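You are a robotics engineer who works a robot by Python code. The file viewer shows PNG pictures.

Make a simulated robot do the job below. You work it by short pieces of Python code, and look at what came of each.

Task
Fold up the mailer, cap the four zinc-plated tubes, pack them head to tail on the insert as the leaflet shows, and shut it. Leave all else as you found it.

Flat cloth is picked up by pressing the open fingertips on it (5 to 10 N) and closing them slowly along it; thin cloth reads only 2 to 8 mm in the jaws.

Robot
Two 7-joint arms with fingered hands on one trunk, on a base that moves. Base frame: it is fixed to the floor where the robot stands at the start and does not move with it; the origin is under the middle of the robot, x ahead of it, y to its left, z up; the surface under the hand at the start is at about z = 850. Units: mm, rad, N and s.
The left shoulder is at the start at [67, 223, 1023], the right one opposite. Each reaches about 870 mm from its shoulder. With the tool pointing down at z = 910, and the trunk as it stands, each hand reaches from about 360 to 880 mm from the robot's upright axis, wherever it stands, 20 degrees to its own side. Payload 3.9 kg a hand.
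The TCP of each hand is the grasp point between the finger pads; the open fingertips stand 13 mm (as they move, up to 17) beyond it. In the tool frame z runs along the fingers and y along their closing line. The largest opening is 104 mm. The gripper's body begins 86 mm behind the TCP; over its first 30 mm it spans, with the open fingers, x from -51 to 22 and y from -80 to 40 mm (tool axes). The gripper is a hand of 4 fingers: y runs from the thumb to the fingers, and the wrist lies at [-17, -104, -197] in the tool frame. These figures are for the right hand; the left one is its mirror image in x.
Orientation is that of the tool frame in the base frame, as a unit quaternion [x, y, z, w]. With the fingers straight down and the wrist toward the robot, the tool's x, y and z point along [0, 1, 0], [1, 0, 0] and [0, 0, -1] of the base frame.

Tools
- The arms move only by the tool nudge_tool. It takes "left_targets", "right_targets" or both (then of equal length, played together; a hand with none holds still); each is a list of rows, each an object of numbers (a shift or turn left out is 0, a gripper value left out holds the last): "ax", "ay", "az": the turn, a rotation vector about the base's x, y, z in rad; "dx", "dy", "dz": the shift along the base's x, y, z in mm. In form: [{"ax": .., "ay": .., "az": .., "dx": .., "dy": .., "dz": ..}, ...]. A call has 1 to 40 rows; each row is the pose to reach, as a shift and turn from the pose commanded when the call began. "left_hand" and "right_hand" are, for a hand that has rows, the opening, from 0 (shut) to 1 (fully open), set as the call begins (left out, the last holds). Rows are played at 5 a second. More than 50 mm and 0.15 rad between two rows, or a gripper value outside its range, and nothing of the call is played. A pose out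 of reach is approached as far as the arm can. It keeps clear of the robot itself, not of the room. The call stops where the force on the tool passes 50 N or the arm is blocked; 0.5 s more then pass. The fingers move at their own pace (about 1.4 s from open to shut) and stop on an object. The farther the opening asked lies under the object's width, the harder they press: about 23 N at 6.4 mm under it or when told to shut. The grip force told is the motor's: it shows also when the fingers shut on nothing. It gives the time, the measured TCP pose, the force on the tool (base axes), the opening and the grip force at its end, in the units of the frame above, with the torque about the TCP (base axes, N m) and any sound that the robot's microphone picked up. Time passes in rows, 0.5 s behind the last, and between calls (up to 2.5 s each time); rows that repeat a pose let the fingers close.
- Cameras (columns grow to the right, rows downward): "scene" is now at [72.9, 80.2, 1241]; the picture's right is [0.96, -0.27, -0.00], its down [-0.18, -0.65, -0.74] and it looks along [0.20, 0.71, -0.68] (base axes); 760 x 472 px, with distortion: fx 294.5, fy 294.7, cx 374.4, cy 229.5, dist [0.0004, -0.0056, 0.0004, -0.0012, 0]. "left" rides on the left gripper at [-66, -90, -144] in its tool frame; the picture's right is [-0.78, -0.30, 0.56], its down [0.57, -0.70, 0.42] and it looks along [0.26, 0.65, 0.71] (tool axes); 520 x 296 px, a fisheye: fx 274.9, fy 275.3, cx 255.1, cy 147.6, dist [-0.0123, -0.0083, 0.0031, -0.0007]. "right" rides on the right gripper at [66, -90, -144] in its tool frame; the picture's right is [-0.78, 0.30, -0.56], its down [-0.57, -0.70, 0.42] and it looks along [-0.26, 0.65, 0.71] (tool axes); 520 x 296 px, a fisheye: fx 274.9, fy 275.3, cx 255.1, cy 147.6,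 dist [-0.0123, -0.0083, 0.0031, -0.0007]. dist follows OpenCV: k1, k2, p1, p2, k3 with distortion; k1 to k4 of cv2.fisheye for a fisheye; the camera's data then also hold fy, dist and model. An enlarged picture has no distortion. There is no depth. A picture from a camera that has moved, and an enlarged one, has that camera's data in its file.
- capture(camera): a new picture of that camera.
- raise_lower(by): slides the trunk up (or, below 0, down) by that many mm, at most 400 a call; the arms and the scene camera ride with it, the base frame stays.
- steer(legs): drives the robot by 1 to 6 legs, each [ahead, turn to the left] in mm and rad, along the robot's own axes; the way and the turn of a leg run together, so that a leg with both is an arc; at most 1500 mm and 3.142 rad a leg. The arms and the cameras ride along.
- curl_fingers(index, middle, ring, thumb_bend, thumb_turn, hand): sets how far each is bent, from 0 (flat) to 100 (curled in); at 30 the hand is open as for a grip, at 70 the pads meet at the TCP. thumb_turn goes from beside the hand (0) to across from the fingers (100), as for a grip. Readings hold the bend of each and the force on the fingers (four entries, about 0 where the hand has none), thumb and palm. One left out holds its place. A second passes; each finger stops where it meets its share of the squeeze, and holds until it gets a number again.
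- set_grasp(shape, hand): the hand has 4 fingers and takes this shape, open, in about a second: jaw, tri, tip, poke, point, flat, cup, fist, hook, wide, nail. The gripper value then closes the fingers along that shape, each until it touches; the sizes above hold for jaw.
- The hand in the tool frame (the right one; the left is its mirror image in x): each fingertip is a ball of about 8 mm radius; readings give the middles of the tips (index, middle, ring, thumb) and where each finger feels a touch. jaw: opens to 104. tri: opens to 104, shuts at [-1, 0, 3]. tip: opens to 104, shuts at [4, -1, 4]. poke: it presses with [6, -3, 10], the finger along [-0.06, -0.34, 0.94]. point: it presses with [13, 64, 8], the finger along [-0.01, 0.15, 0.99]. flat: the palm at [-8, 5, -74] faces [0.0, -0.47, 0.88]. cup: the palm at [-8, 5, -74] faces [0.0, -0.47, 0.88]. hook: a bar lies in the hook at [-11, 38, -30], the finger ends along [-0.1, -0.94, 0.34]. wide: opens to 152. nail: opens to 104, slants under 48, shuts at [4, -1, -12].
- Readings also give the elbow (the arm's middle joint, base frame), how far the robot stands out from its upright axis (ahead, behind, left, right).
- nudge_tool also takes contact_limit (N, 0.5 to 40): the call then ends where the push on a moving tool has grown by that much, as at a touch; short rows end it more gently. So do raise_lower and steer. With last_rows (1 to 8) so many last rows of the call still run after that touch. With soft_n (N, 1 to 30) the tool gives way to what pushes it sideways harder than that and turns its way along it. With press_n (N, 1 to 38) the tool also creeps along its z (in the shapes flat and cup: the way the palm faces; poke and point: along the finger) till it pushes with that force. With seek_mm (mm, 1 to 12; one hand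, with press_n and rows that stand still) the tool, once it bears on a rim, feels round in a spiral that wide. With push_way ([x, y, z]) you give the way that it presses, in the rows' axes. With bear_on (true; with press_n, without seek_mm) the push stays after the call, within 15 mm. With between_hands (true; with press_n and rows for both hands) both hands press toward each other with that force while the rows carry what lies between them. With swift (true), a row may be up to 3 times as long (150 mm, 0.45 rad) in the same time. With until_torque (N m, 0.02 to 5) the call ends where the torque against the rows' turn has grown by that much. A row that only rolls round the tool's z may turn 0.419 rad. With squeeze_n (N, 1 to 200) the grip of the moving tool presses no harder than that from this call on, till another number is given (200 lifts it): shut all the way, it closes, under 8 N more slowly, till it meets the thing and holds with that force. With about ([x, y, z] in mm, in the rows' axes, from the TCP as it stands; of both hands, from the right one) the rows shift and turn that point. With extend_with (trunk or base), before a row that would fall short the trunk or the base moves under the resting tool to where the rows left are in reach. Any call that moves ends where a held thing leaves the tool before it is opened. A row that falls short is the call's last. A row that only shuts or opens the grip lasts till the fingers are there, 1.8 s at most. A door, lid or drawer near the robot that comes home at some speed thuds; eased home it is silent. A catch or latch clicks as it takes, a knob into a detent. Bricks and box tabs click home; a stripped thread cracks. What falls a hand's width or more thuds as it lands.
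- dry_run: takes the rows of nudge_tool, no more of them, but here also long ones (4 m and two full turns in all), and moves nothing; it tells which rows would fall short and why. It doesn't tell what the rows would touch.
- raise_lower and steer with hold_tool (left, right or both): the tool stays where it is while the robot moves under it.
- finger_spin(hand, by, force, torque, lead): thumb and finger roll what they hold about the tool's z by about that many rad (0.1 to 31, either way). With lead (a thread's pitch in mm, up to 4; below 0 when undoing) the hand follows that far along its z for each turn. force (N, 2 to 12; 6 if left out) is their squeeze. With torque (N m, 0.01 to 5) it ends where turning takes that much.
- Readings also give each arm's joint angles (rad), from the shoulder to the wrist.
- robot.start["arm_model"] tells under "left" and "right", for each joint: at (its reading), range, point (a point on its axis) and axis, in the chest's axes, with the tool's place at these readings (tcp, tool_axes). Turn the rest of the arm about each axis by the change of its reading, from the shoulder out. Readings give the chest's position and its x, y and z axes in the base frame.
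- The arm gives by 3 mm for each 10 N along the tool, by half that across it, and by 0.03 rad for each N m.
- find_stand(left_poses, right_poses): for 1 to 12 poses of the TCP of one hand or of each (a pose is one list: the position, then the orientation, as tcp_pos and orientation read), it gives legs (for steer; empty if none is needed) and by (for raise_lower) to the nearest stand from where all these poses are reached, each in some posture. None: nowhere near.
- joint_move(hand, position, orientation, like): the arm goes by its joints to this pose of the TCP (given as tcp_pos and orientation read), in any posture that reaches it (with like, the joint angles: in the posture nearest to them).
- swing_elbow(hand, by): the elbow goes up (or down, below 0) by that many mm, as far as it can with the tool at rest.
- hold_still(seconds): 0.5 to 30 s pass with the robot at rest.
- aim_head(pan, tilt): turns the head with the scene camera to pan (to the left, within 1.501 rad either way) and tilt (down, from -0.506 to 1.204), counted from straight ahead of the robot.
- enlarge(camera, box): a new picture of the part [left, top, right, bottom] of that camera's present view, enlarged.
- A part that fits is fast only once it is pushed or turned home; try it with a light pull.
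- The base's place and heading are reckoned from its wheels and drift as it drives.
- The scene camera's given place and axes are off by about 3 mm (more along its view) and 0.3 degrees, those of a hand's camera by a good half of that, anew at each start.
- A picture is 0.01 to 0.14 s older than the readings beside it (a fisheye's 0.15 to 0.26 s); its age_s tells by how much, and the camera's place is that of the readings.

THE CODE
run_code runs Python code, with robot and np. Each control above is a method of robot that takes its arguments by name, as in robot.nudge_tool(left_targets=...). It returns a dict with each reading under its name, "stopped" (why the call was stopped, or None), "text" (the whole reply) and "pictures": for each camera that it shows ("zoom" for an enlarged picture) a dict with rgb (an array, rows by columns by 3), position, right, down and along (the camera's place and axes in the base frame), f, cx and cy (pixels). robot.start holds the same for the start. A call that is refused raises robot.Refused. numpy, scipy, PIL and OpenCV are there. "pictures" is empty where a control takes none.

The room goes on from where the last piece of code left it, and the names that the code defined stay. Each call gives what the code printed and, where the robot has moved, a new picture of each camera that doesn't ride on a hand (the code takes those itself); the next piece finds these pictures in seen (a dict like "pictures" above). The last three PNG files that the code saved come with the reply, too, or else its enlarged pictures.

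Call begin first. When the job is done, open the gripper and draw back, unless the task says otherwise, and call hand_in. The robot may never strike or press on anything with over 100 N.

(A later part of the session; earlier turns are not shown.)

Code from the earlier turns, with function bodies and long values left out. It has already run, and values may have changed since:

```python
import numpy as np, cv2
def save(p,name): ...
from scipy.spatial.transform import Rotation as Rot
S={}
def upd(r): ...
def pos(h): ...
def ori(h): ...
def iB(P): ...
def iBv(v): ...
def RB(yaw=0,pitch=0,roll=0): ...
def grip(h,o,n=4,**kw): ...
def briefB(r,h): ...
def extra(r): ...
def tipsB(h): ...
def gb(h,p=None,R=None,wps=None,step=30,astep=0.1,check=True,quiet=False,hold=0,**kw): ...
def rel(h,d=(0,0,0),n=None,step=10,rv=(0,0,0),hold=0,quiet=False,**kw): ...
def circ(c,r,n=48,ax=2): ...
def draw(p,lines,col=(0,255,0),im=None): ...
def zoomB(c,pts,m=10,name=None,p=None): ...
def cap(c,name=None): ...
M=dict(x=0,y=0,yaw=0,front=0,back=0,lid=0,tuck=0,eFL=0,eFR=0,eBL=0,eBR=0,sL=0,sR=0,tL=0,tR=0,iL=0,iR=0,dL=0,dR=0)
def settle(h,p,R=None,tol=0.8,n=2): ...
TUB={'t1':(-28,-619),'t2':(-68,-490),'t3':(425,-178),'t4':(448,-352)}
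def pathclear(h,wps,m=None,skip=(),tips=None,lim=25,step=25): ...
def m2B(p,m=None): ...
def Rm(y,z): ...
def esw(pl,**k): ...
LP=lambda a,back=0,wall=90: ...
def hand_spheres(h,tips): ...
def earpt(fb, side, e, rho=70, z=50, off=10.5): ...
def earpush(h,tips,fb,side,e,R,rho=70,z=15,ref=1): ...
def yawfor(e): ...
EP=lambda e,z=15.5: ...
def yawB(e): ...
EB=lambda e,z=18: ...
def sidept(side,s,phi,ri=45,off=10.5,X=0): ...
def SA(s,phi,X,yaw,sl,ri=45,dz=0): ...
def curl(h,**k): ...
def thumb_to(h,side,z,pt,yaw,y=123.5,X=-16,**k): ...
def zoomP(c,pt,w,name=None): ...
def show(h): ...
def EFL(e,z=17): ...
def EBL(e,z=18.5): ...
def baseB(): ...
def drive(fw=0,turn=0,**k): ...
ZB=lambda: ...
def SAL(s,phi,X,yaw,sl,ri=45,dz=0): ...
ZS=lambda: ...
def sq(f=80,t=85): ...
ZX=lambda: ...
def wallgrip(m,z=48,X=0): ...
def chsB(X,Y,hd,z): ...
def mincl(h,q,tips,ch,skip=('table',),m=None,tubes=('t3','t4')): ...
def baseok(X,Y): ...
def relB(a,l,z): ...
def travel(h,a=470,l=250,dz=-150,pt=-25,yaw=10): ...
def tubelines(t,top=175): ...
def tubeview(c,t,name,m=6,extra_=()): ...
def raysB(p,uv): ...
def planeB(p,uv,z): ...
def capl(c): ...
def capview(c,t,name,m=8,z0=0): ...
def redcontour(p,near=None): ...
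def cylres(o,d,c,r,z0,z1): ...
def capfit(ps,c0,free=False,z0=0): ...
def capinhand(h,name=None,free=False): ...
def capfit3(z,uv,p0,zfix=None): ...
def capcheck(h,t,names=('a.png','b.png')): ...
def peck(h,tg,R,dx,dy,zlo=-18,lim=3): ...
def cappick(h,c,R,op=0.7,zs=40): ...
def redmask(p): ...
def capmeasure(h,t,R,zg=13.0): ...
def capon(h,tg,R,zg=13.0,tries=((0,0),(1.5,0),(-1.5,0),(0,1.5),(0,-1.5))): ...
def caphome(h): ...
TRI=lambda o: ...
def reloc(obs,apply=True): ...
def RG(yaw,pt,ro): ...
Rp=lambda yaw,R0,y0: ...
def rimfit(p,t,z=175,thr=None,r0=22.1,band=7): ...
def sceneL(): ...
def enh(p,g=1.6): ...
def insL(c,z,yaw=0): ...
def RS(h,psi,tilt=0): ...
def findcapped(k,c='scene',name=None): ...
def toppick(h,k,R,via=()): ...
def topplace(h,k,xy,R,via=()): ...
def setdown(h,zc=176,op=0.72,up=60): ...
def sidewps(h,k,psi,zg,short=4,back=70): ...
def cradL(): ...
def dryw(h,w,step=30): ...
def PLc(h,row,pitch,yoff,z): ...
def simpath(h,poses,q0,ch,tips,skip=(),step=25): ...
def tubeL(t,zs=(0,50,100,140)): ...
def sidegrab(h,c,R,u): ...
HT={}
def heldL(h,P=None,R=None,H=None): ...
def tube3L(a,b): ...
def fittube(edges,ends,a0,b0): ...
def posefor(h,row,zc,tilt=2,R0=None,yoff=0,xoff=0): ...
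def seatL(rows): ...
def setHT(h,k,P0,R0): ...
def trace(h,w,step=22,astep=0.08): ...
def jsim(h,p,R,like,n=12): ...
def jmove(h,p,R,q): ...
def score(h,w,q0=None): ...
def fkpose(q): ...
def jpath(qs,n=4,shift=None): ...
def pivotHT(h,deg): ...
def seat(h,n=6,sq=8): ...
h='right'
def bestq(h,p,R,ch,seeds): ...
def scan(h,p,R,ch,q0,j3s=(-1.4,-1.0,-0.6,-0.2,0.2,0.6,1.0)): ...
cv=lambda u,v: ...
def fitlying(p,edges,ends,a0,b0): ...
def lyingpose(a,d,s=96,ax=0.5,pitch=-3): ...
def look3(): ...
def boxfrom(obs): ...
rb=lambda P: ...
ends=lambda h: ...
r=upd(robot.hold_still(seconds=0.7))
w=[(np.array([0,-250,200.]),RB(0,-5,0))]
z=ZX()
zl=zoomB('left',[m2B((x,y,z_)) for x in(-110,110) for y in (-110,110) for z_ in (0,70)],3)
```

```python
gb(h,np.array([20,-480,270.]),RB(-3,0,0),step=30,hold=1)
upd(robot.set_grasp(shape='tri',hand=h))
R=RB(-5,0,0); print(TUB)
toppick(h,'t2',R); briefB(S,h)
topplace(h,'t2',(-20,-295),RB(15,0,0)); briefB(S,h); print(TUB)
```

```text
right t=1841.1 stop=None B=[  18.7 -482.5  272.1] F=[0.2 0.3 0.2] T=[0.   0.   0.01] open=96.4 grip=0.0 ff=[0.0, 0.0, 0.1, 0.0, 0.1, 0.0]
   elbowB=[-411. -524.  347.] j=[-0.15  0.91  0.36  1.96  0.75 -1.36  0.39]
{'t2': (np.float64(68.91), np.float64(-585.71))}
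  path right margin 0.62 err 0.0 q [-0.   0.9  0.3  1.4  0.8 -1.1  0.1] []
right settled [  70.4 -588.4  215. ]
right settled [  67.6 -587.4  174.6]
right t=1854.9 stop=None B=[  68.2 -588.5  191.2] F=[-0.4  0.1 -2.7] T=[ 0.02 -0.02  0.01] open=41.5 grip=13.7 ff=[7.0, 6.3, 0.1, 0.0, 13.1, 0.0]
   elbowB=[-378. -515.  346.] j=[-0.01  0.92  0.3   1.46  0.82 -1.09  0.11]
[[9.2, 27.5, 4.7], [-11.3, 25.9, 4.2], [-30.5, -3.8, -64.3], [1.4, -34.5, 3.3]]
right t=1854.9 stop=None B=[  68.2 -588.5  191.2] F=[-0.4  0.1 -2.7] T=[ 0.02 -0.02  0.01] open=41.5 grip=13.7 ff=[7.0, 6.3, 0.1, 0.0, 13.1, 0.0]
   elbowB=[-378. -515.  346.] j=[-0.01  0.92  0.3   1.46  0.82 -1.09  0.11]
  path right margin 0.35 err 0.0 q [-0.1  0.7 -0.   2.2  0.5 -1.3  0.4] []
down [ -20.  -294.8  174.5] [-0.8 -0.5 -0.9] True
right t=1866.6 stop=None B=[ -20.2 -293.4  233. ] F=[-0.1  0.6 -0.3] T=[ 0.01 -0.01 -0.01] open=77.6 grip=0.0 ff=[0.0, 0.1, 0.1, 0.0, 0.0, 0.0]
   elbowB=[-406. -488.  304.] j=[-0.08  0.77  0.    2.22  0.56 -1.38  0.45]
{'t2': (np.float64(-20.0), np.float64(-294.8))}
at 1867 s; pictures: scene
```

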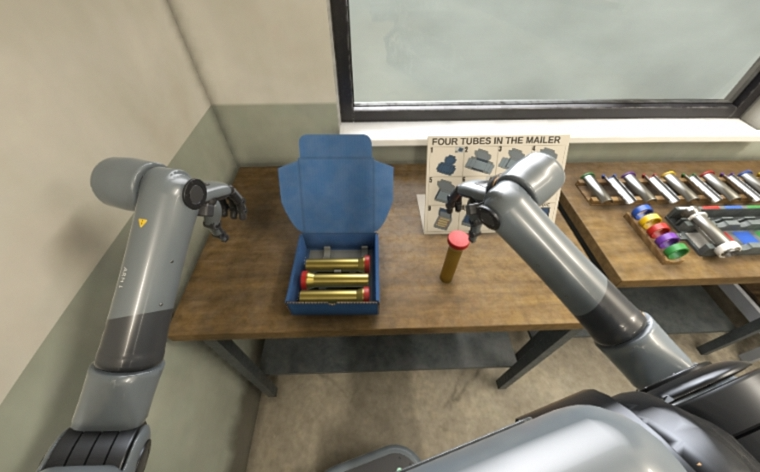

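```python
rel(h,(0,0,20),quiet=True); r=upd(robot.swing_elbow(hand=h,by=-60)); briefB(r,h)
upd(robot.set_grasp(shape='jaw',hand=h)); grip(h,0.62,n=4)
findcapped('t2')
R,c,u=sidewps(h,'t2',80,100,short=-3)
w=[(c-u*70+[0,0,128],R),(c-u*66+[0,0,10],R),(c-u*48,R)]
b=pathclear(h,w+[(c,R)],M,lim=80); trace(h,w); assert dryw(h,w)
gb(h,*w[0],step=25,astep=0.08,hold=1)
gb(h,wps=w[1:],step=15,hold=2,contact_limit=6); settle(h,*w[-1])
zz=zoomB('scene',[(*TUB['t2'],0),(*TUB['t2'],200),c-u*200+[-80,0,0],c+[60,60,0]],15); save(draw(zz,[circ((*TUB['t2'],100),17.5),circ((*TUB['t2'],177),26),circ((*TUB['t2'],0),17.5)]),'a.png')
pr=cap('right'); save(cv2.resize(draw(pr,[circ((*TUB['t2'],100),17.5),circ((*TUB['t2'],177),26),circ((*TUB['t2'],0),17.5)]),None,fx=2,fy=2),'b.png')
```

```text
right t=1868.5 stop=None B=[ -22.1 -294.2  252.5] F=[-0.4  0.2 -0.7] T=[ 0.03 -0.01  0.  ] open=77.6 grip=0.0 ff=[0.1, 0.1, 0.1, 0.0, 0.0, 0.0]
   elbowB=[-400. -406.  253.] j=[ 0.02  0.43  0.13  2.22  0.39 -1.6   0.19]
t2 [ -20.  -294.8] (array([ -21.27, -296.86]), 0.12)
  path right margin 0.29 err 0.0 q [ 0.1 -0.   0.9  1.4  1.5 -1.4 -0.2] [(7, 't2', 'index_t'), (27, 'table', 'w6')]
28 j5 0.5 1.6 j6 -1.6 -1.43 j2 0.0 0.4
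every row is in reach
right t=1876.1 stop=None B=[ -32.9 -366.5  229.3] F=[-0.6 -0.1 -0.3] T=[ 0.01 -0.   -0.03] open=64.1 grip=0.1 ff=[0.0, 0.0, 0.0, 0.0, 0.0, 0.0]
   elbowB=[-485. -386.  240.] j=[-0.2   0.22  0.73  1.76  1.79 -1.17  0.2 ]
right t=1882.2 stop=None B=[ -27.5 -344.8  100.5] F=[-0.2 -0.7 -0.6] T=[0.   0.01 0.01] open=64.1 grip=0.1 ff=[0.1, 0.0, 0.0, 0.0, 0.0, 0.0]
   elbowB=[-446. -368.  235.] j=[-0.06  0.2   0.73  1.3   1.82 -1.25 -0.19]
right settled [ -29.6 -345.7   99.9]
at 1884 s; pictures: scene, a.png, b.png
```

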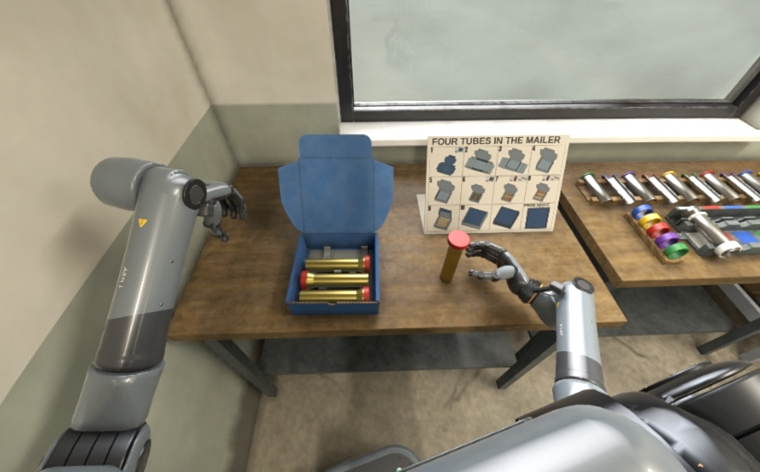

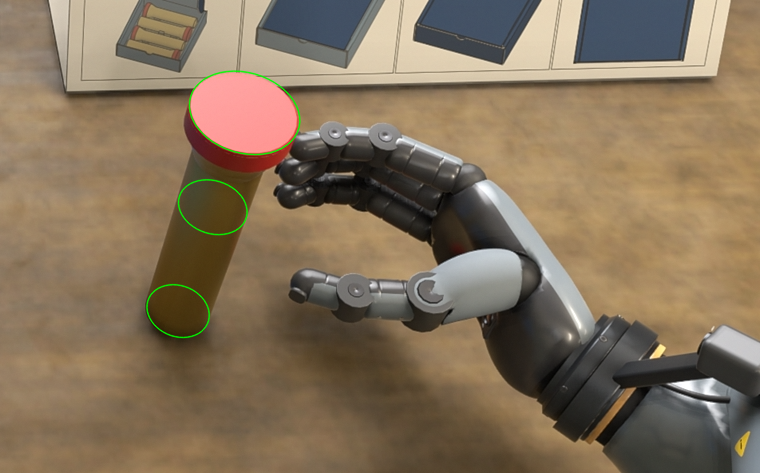

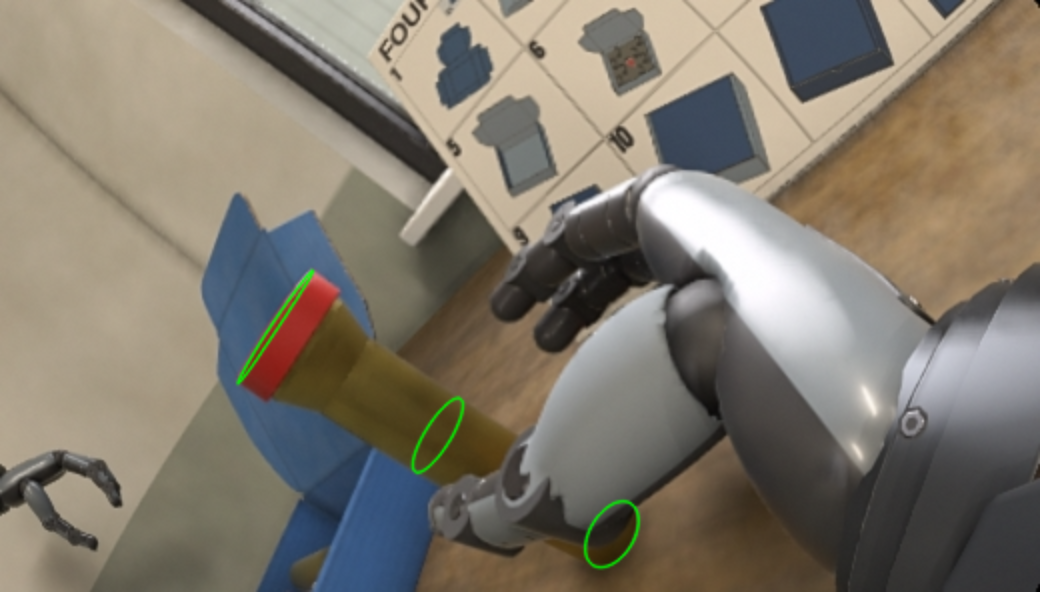

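```python
P0,R0=sidegrab(h,c,R,u); setHT(h,'t2',P0,R0); print(S.get(h+'_touch'))
Rd=RB(0,-8,0); Rc=ori(h); rv=(Rd*Rc.inv()).as_rotvec()
w=[(np.array([-15,-290,118.]),Rot.from_rotvec(rv*0.33)*Rc),(np.array([-8,-275,90.]),Rot.from_rotvec(rv*0.66)*Rc),(np.array([0,-250,55.]),Rd)]
pathclear(h,w,M,lim=60); trace(h,w); assert dryw(h,w)
for a_,b_ in w:
    print([ (a_+iBv(b_.apply(HT[h][k]))).round() for k in('tail','top')])
r=gb(h,*w[0],step=15,astep=0.07,hold=1); print(S[h+'_fingertips'],S.get(h+'_touch'))
```

```text
right settled [ -21.5 -297.4   99.9]
[[9.0, 22.7, 4.5], [-10.8, 24.3, 3.7], [-31.6, 24.2, -0.3], [-0.9, -24.4, 3.1]] [2.7, 1.7, 1.3, 0.1, 5.0, 0.0] 32.8
right t=1890.9 stop=None B=[ -21.1 -297.3  100. ] F=[0.8 0.  0.5] T=[-0.02 -0.02  0.  ] open=30.9 grip=18.4 ff=[8.8, 5.3, 2.0, 0.1, 15.3, 0.0]
   elbowB=[-462. -374.  234.] j=[-0.13  0.22  0.53  1.38  1.93 -1.07 -0.21]
[[8.5, 21.5, 4.5], [-11.2, 23.4, 4.1], [-31.6, 24.2, -0.3], [-1.3, -24.1, 1.1]]
right t=1892.8 stop=None B=[ -20.6 -298.2  123.5] F=[-0.3  0.3 -3.3] T=[0.01 0.03 0.  ] open=30.8 grip=18.2 ff=[8.5, 5.1, 2.0, 0.0, 15.5, 0.0]
   elbowB=[-475. -376.  234.] j=[-0.17  0.22  0.52  1.49  1.91 -1.04 -0.13]
{'tail': array([-100.001,   -0.825,   -0.022]), 'top': array([76.998, -0.825,  0.686])}
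[[9.1, 17.1, 3.1], [-11.4, 18.2, 2.2], [-31.6, 18.0, 0.3], [-0.5, -18.3, 1.4]]
  path right margin 0.56 err 0.0 q [-0.1  0.2 -0.1  1.8 -0.2 -0.9  0.5] [(41, 'table', 'thumb_t')]
21 j5 -0.2 1.9 j6 -1.0 -0.73 j2 0.2 0.4
every row is in reach
[array([ -17., -339.,   31.]), array([ -15., -251.,  185.])]
[array([ -10., -361.,   39.]), array([  -8., -208.,  129.])]
[array([  -1., -350.,   55.]), array([  -1., -173.,   54.])]
right t=1895.0 stop=None B=[ -13.2 -290.1  119.1] F=[-0.6  0.4 -3.4] T=[ 0.01  0.01 -0.02] open=31.1 grip=18.1 ff=[8.9, 4.7, 1.3, 0.0, 15.2, 0.0]
   elbowB=[-497. -416.  250.] j=[-0.28  0.36  0.29  1.81  1.4  -0.77  0.11]
[[8.5, 21.5, 4.5], [-11.2, 23.4, 4.1], [-31.9, 23.2, 0.3], [-1.3, -24.1, 1.1]] [[9.4, 17.2, 3.6], [-10.8, 17.4, 2.5], [-31.4, 16.9, 0.7], [0.1, -18.3, 1.6]]
at 1895 s; pictures: scene
```

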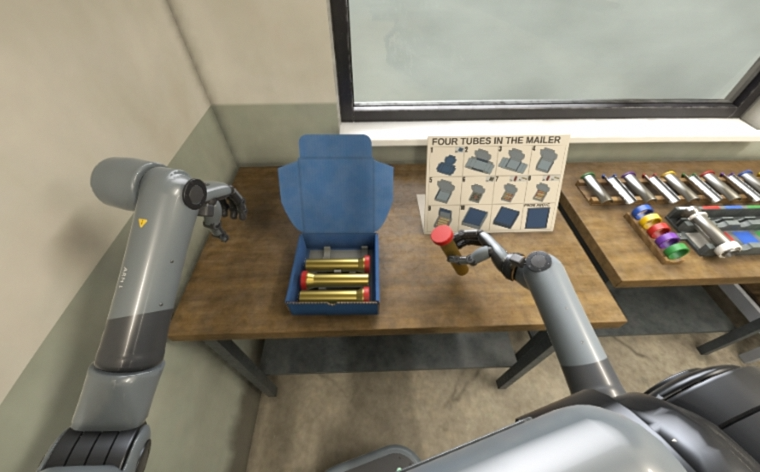

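```python
r=upd(robot.swing_elbow(hand=h,by=-12)); print(S[h+'_joint angles'])
r=gb(h,*w[1],step=15,astep=0.07,hold=1); print(S[h+'_fingertips'],S.get(h+'_touch')); assert not r['stopped']
r=gb(h,*w[2],step=15,astep=0.07,hold=1); print(S[h+'_fingertips'],S.get(h+'_touch')); assert not r['stopped']
for i in range(2):
    upd(robot.hold_still(seconds=1.5)); print(S[h+'_fingertips'],S[h+'_finger forces'],S[h+'_opening'])
pr=cap('right'); save(cv2.resize(draw(pr,heldL(h),col=(255,0,255)),None,fx=2,fy=2),'b.png')
zz=zoomB('scene',[iB(pos(h))+d_ for d_ in ([0,-130,-30],[0,100,-30],[-50,0,60],[50,0,60])],15); save(draw(zz,heldL(h),col=(255,0,255)),'a.png')
```

```text
[-0.255, 0.271, 0.347, 1.813, 1.339, -0.845, 0.084]
right t=1897.7 stop=None B=[  -8.2 -274.3   90.5] F=[-0.2  0.4 -3. ] T=[ 0.03 -0.02  0.  ] open=31.2 grip=17.7 ff=[8.5, 4.9, 1.5, 0.1, 15.5, 0.0]
   elbowB=[-489. -371.  234.] j=[-0.23  0.22  0.13  1.92  0.56 -0.84  0.31]
[[8.5, 21.5, 4.5], [-11.2, 23.4, 4.1], [-31.9, 23.2, 0.3], [-1.3, -24.1, 1.1]] [[8.7, 17.3, 2.4], [-10.6, 17.2, 2.8], [-31.1, 17.6, 0.3], [-0.2, -17.3, 1.6]]
right t=1899.7 stop=None B=[  -3.  -249.8   54.4] F=[-0.3 -0.8 -2.7] T=[ 0.03 -0.01  0.  ] open=31.2 grip=17.8 ff=[8.7, 4.7, 1.6, 0.1, 15.4, 0.0]
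   elbowB=[-466. -353.  229.] j=[-0.14  0.21 -0.15  1.78 -0.2  -0.91  0.57]
[[8.5, 21.5, 4.5], [-11.2, 23.4, 4.1], [-31.9, 23.2, 0.3], [-1.3, -24.1, 1.1]] [[9.4, 16.8, 2.9], [-10.6, 16.9, 3.0], [-30.7, 17.7, 1.2], [-0.3, -17.7, 1.8]]
[[8.5, 21.5, 4.5], [-11.2, 23.4, 4.1], [-31.9, 23.2, 0.3], [-1.3, -24.1, 1.1]] [8.7, 4.8, 1.5, 0.0, 15.3, 0.1] 31.2
[[8.5, 21.5, 4.5], [-11.2, 23.4, 4.1], [-31.9, 23.2, 0.3], [-1.3, -24.1, 1.1]] [8.7, 4.8, 1.5, 0.0, 15.5, 0.0] 31.2
at 1903 s; pictures: scene, b.png, a.png
```

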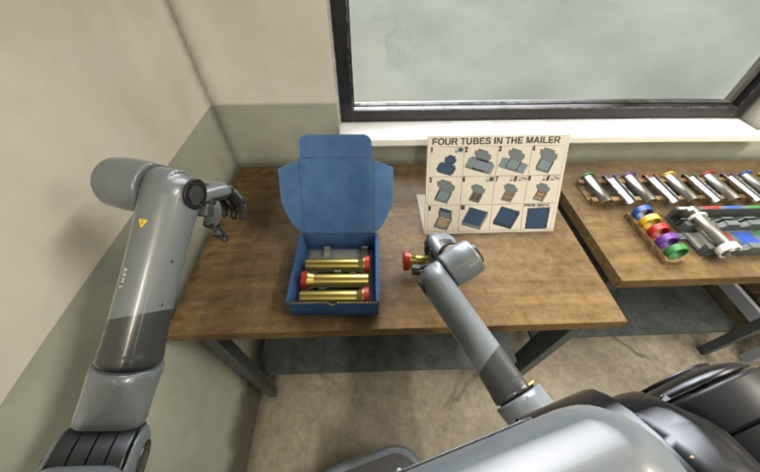

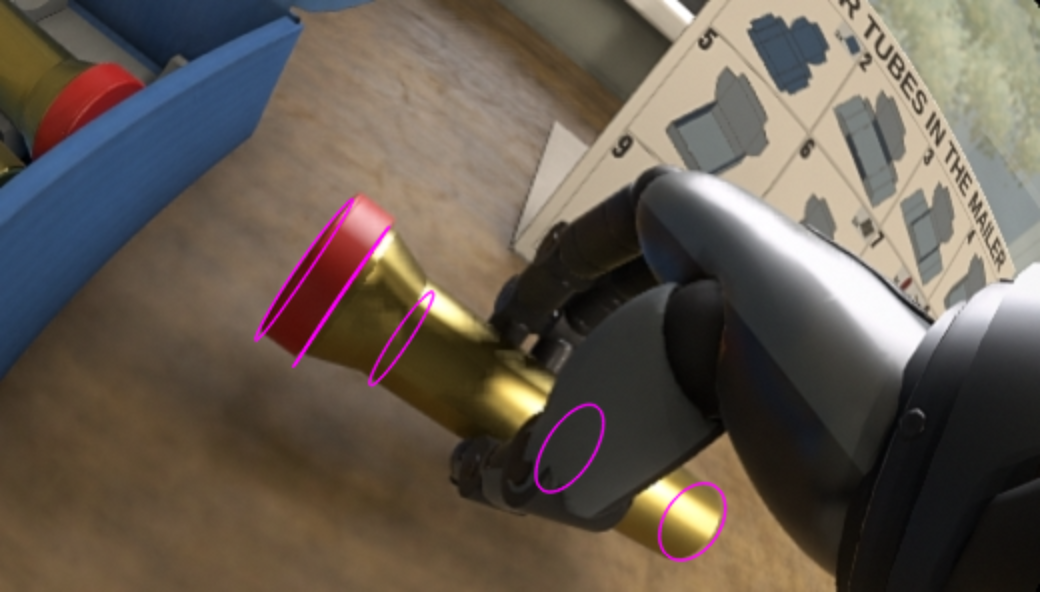

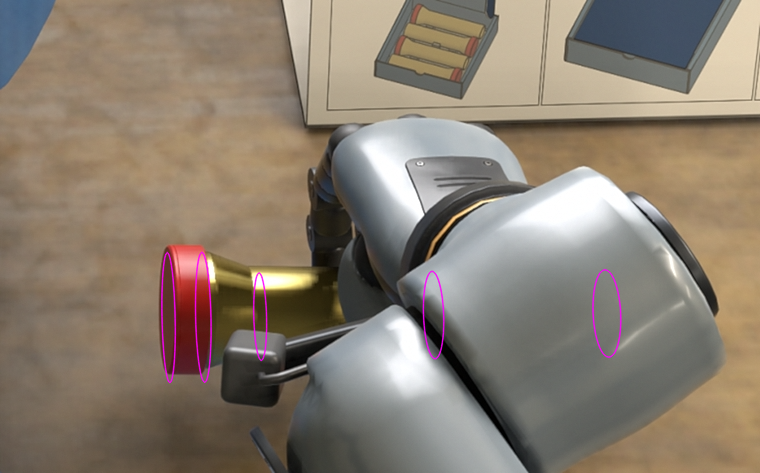

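```python
pivotHT(h,2.0); print(HT[h])
p4,R4=posefor(h,4,120,tilt=6,R0=RB(0,-21,0),yoff=2,xoff=-2); print(p4)
gb(h,np.array([0,-225,122.]),R4,step=14,astep=0.05,hold=1)
r=upd(robot.swing_elbow(hand=h,by=45)); briefB(r,h)
w=[(np.array([20,-60,122.]),R4),(p4,R4)]; pathclear(h,w+[(p4-[0,0,72],R4)],M,lim=40); trace(h,w); assert dryw(h,w+[(p4-[0,0,72],R4)])
gb(h,wps=w,step=18,hold=2); settle(h,p4,R4); print(S[h+'_fingertips'],ends(h))
def look3():
    z=ZX(); save(draw(z,heldL(h) if h in HT else [],col=(255,0,255),im=draw(z,cradL())),'a.png')
    pr=cap('right'); save(cv2.resize(draw(pr,heldL(h) if h in HT else [],col=(255,0,255),im=draw(pr,seatL([1,2,3]))),None,fx=2,fy=2),'b.png')
    zl=zoomB('left',[m2B((x,y,z_)) for x in(0,115) for y in (-110,110) for z_ in (0,120)],3); save(cv2.resize(draw(zl,heldL(h) if h in HT else [],col=(255,0,255),im=enh(zl)),None,fx=1.6,fy=1.6),'c.png')
look3()
```

```text
{'tail': array([-100.045,   -0.825,    3.47 ]), 'top': array([76.87 , -0.825, -2.   ])}
[ 54.194  22.951 121.856]
right t=1904.4 stop=None B=[  -1.3 -225.1  123.3] F=[ 0.6 -0.2 -3.3] T=[ 0.03 -0.02  0.  ] open=31.1 grip=18.3 ff=[8.5, 4.8, 1.5, 0.1, 15.6, 0.1]
   elbowB=[-493. -366.  233.] j=[-0.23  0.23 -0.22  1.93 -0.4  -0.78  0.78]
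right t=1905.6 stop=None B=[  -0.9 -225.3  123.2] F=[ 0.2 -0.5 -2.7] T=[ 0.04 -0.01 -0.02] open=31.1 grip=18.2 ff=[8.5, 4.7, 1.5, 0.0, 15.6, 0.1]
   elbowB=[-444. -465.  280.] j=[-0.16  0.67 -0.45  1.93 -0.4  -0.86  1.27]
  path right margin 0.54 err 0.0 q [ 0.4  0.1 -0.8  1.1 -0.7 -0.9  1.6] [(1, 'back', 'middle_t'), (1, 'lid', 'middle_t'), (27, 'floor', 'thumb_t'), (31, 'front', 'w6'), (31, 'table', 'thumb_t'), (32, 'sR', 'thumb_t')]
13 j5 -0.6 -0.4 j6 -1.1 -0.9 j2 0.2 0.6
every row is in reach
right t=1909.5 stop=None B=[ 57.4  24.4 120.5] F=[ 0.2  0.3 -2.4] T=[-0.02  0.04 -0.02] open=31.1 grip=17.6 ff=[8.3, 5.4, 1.2, 0.1, 15.9, 0.0]
   elbowB=[-314. -277.  264.] j=[ 0.45  0.2  -0.77  1.32 -0.52 -1.09  1.43]
right settled [ 53.8  23.4 122.3]
[[8.5, 21.5, 4.5], [-11.4, 21.9, 4.2], [-30.9, 23.6, 0.0], [-1.3, -24.1, 1.1]] [array([ 72.5, -85.5, 110.6]), array([ 73.2,  90.4, 130.2])]
at 1911 s; pictures: scene, a.png, b.png, c.png
```

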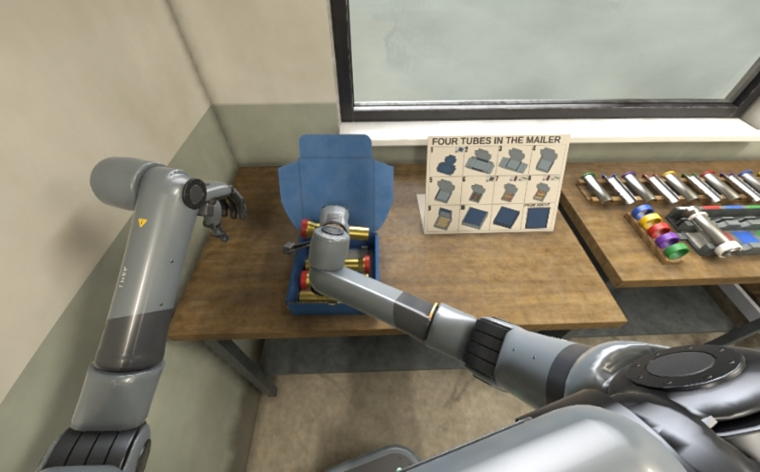

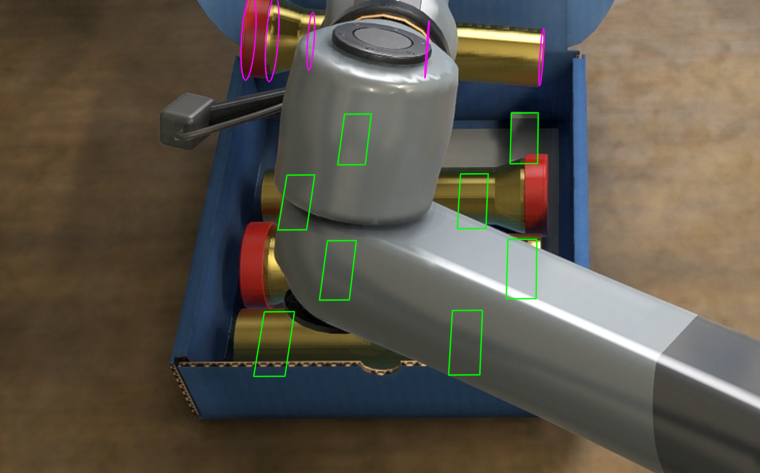

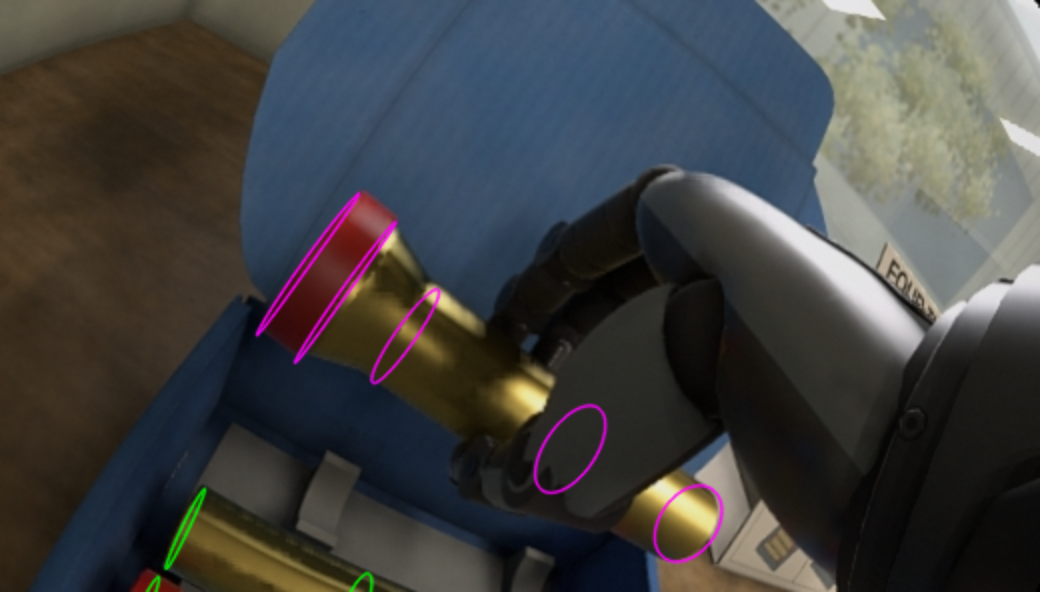

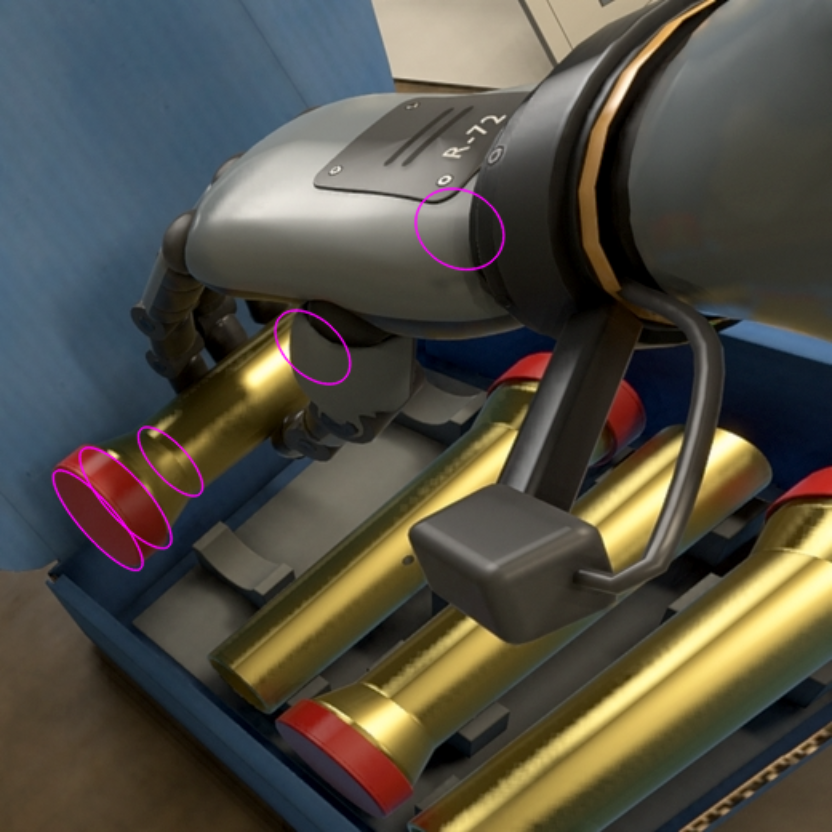

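```python
p4,R4=posefor(h,4,85,tilt=10,R0=RB(0,-20,0),yoff=2,xoff=-3); pathclear(h,[(p4,R4),(p4-[0,0,44],R4)],M,lim=35)
r=gb(h,p4,R4,step=8,astep=0.03,hold=1,contact_limit=3); settle(h,p4,R4,tol=0.8)
p4,R4=posefor(h,4,58,tilt=10,R0=RB(0,-20,0),yoff=2,xoff=-2); r=gb(h,p4,R4,step=3,hold=1,contact_limit=2.5)
print([rb(t) for t in tipsB(h)],S.get(h+'_touch')); print(ends(h))
look3()
```

```text
path right margin 0.58 err 0.0 q [ 0.4  0.2 -0.8  1.1 -0.6 -0.9  1.7] [(1, 'back', 'ring_t'), (1, 'lid', 'ring_t'), (21, 'floor', 'thumb_t'), (25, 'table', 'thumb_t'), (26, 'front', 'w6')]
right t=1912.6 stop=None B=[53.7 21.  86.4] F=[-0.2 -0.2 -3.5] T=[ 0.03  0.01 -0.02] open=31.1 grip=17.8 ff=[8.4, 5.3, 1.2, 0.0, 15.8, 0.0]
   elbowB=[-325. -283.  257.] j=[ 0.41  0.2  -0.76  1.27 -0.54 -0.98  1.51]
right settled [52.2 23.6 86.8]
right t=1915.9 stop=None B=[55.  23.  62.8] F=[-1.1  0.5 -1.7] T=[-0.03 -0.09 -0.04] open=31.1 grip=17.4 ff=[8.2, 8.0, 1.1, 0.0, 16.1, 0.1]
   elbowB=[-313. -289.  267.] j=[ 0.46  0.23 -0.85  1.17 -0.54 -0.94  1.65]
[array([96.6, 21.3, 67.2]), array([96.7,  1.5, 64.6]), array([ 96.7, -18.4,  66.2]), array([53.5, 16. , 52.2])] [[10.1, 17.3, 3.6], [-10.7, 16.9, 2.7], [-31.0, 16.7, 1.3], [0.1, -18.3, 1.8]]
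[array([ 74.4, -84.9,  44.5]), array([73.9, 89.3, 75.8])]
at 1916 s; pictures: scene, a.png, b.png, c.png
```

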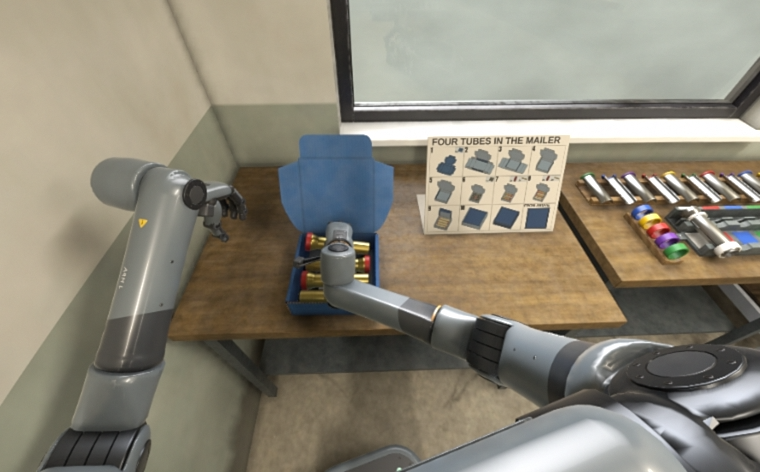

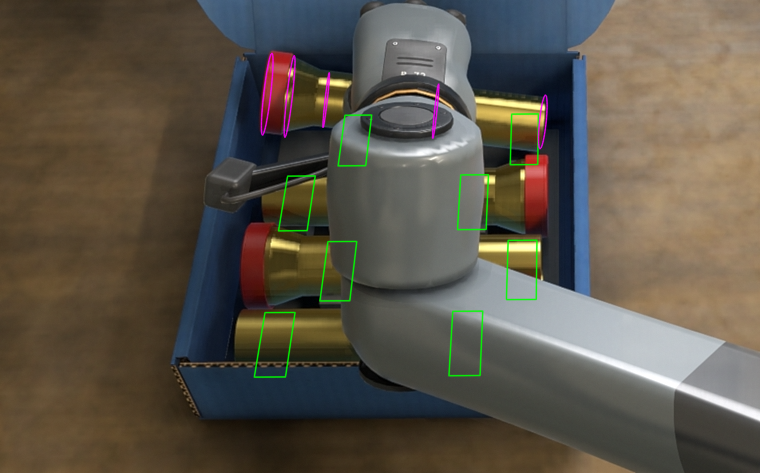

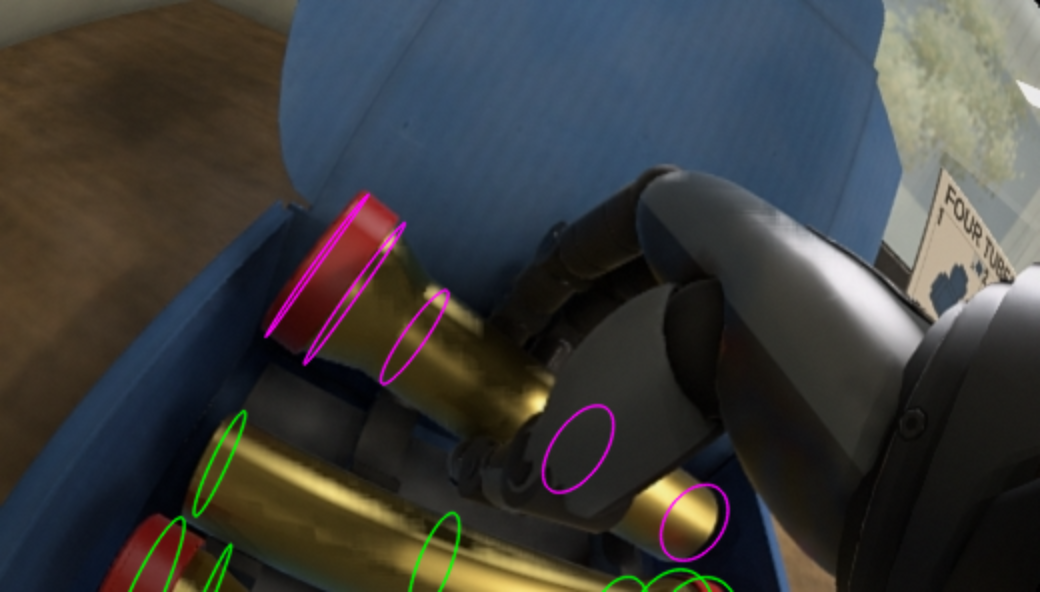

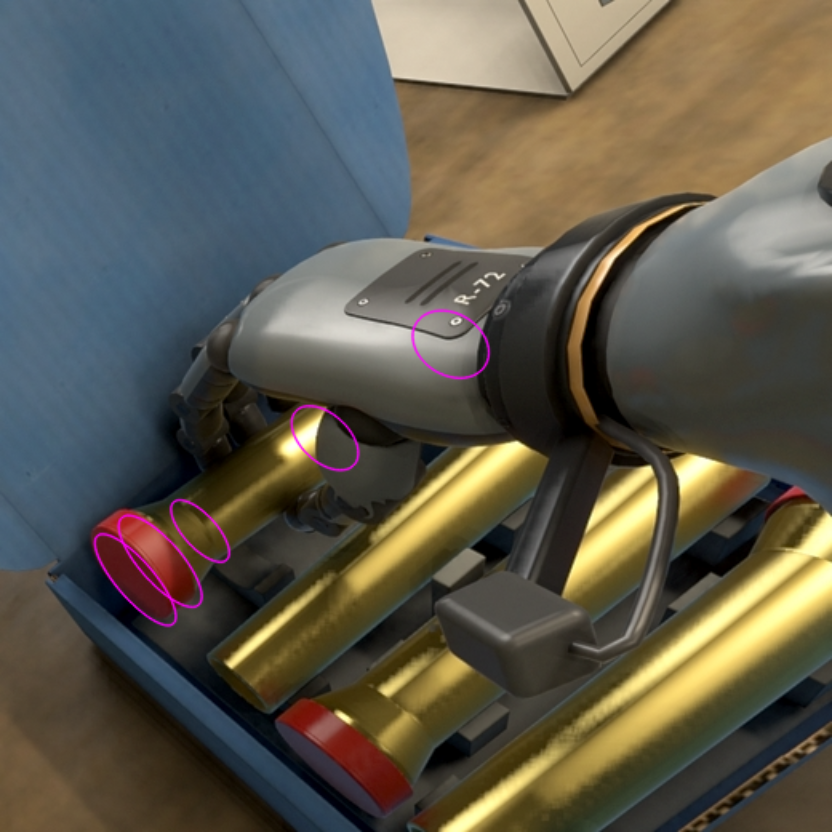

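```python
r=rel(h,(-3,0,0),n=2,hold=2)
r=rel(h,(0,0,-16),step=2,hold=1,contact_limit=2.5)
print([rb(t) for t in tipsB(h)],S.get(h+'_touch')); print(ends(h)); r=upd(robot.hold_still(seconds=0.7)); briefB(r,h)
look3()
```

```text
right t=1916.8 stop=None B=[54.1 22.7 59.6] F=[ 0.6 -0.7 -2.7] T=[0.01 0.01 0.02] open=31.1 grip=18.2 ff=[8.3, 5.5, 1.2, 0.1, 15.9, 0.1]
   elbowB=[-315. -287.  263.] j=[ 0.45  0.24 -0.85  1.18 -0.54 -0.94  1.65]
right t=1918.2 stop=stopped in row 4 (right hand): the force on the tool changed by as much as was asked; the commanded pose now lies on the row's line, as far along as the tool got B=[53.  22.5 56. ] F=[-1.  -0.6 -2.2] T=[ 0.01 -0.03  0.  ] open=30.1 grip=18.2 ff=[8.1, 7.1, 1.4, 0.0, 15.9, 0.0]
   elbowB=[-317. -286.  266.] j=[ 0.44  0.23 -0.85  1.17 -0.55 -0.93  1.66]
  >> stopped in row 4 (right hand): the force on the tool changed by as much as was asked; the commanded pose now lies on the row's line, as far along as the tool got
[array([93.7, 20.5, 61.3]), array([94.6,  1. , 57.8]), array([ 94.6, -19. ,  59.4]), array([50.6, 14.7, 45. ])] [[9.1, 16.3, 3.0], [-9.9, 15.6, 3.3], [-31.3, 16.8, 0.7], [-0.5, -19.3, 2.5]]
[array([ 72.2, -85.4,  37.6]), array([71.9, 88.8, 69. ])]
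right t=1918.9 stop=None B=[53.1 22.6 56. ] F=[-1.5 -0.4 -2.4] T=[ 0.03  0.01 -0.06] open=30.1 grip=17.8 ff=[8.1, 7.8, 1.2, 0.0, 16.1, 0.0]
   elbowB=[-317. -286.  266.] j=[ 0.44  0.23 -0.85  1.17 -0.55 -0.93  1.66]
at 1919 s; pictures: scene, a.png, b.png, c.png
```

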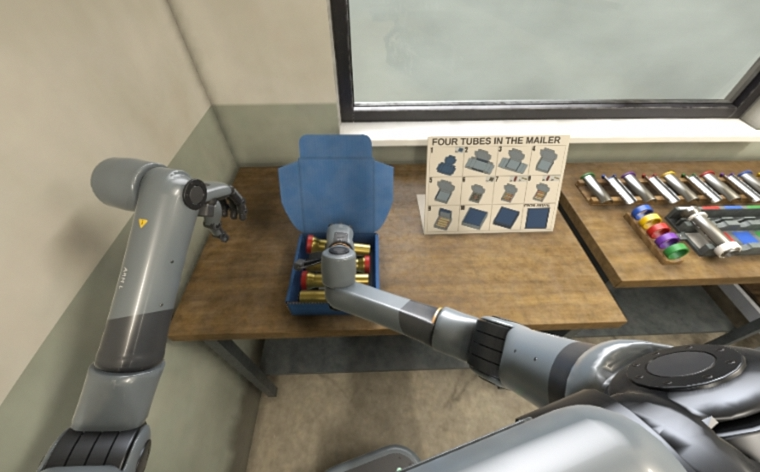

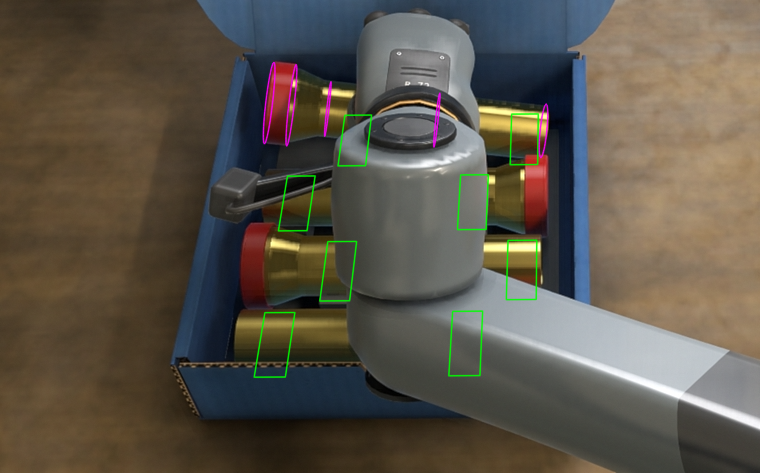

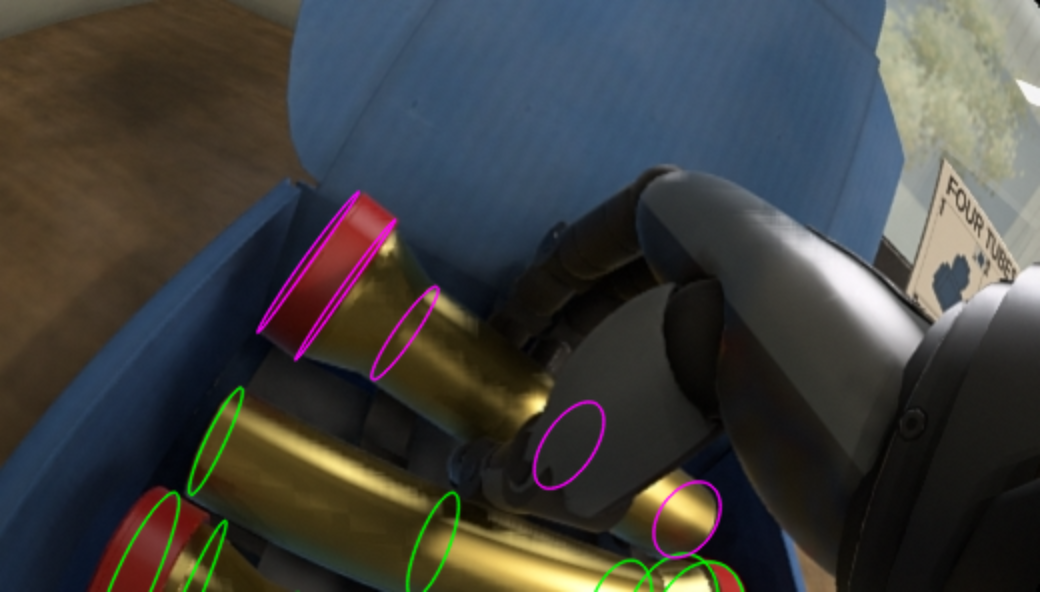

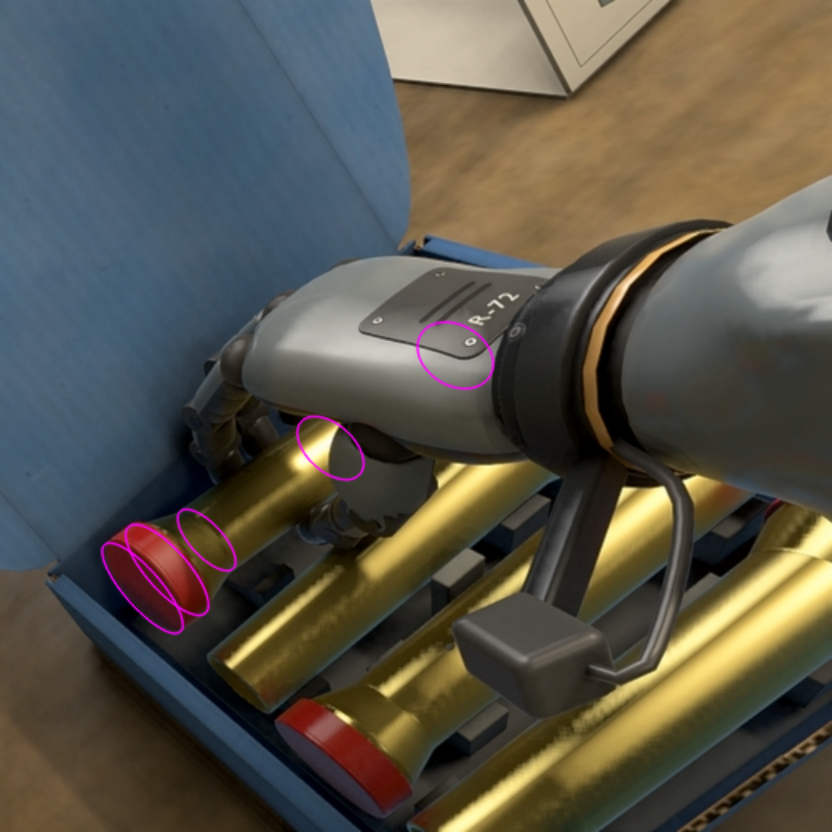

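```python
r=rel(h,(-2,0,1.5),n=2,hold=2); print([rb(t) for t in tipsB(h)])
r=grip(h,0.35,n=3); briefB(r,h); extra(r); print([rb(t) for t in tipsB(h)],S.get(h+'_touch'))
look3()
```

```text
right t=1919.7 stop=None B=[51.2 21.6 57.8] F=[ 0.5  0.4 -3. ] T=[-0.   -0.01  0.  ] open=30.1 grip=18.0 ff=[8.4, 5.1, 1.4, 0.0, 15.6, 0.0]
   elbowB=[-317. -287.  267.] j=[ 0.44  0.23 -0.85  1.18 -0.55 -0.94  1.65]
[array([92. , 19.6, 63.1]), array([92.9,  0.1, 59.6]), array([ 92.9, -19.8,  61.1]), array([48.8, 13.9, 46.9])]
right t=1921.1 stop=None B=[52.2 22.1 59.2] F=[ 0.4 -0.2  0.2] T=[-0.03  0.03  0.01] open=35.3 grip=0.1 ff=[0.1, 0.1, 0.0, 0.0, 1.0, 0.1]
   elbowB=[-317. -288.  264.] j=[ 0.44  0.24 -0.85  1.18 -0.55 -0.94  1.65]
[array([96.8, 19.6, 65.1]), array([97.1,  0.9, 62.3]), array([ 96.3, -20.9,  62.8]), array([46.9, 13.2, 47.1])] [None, None, None, [-0.5, -36.7, 1.5]]
at 1921 s; pictures: scene, a.png, b.png, c.png
```

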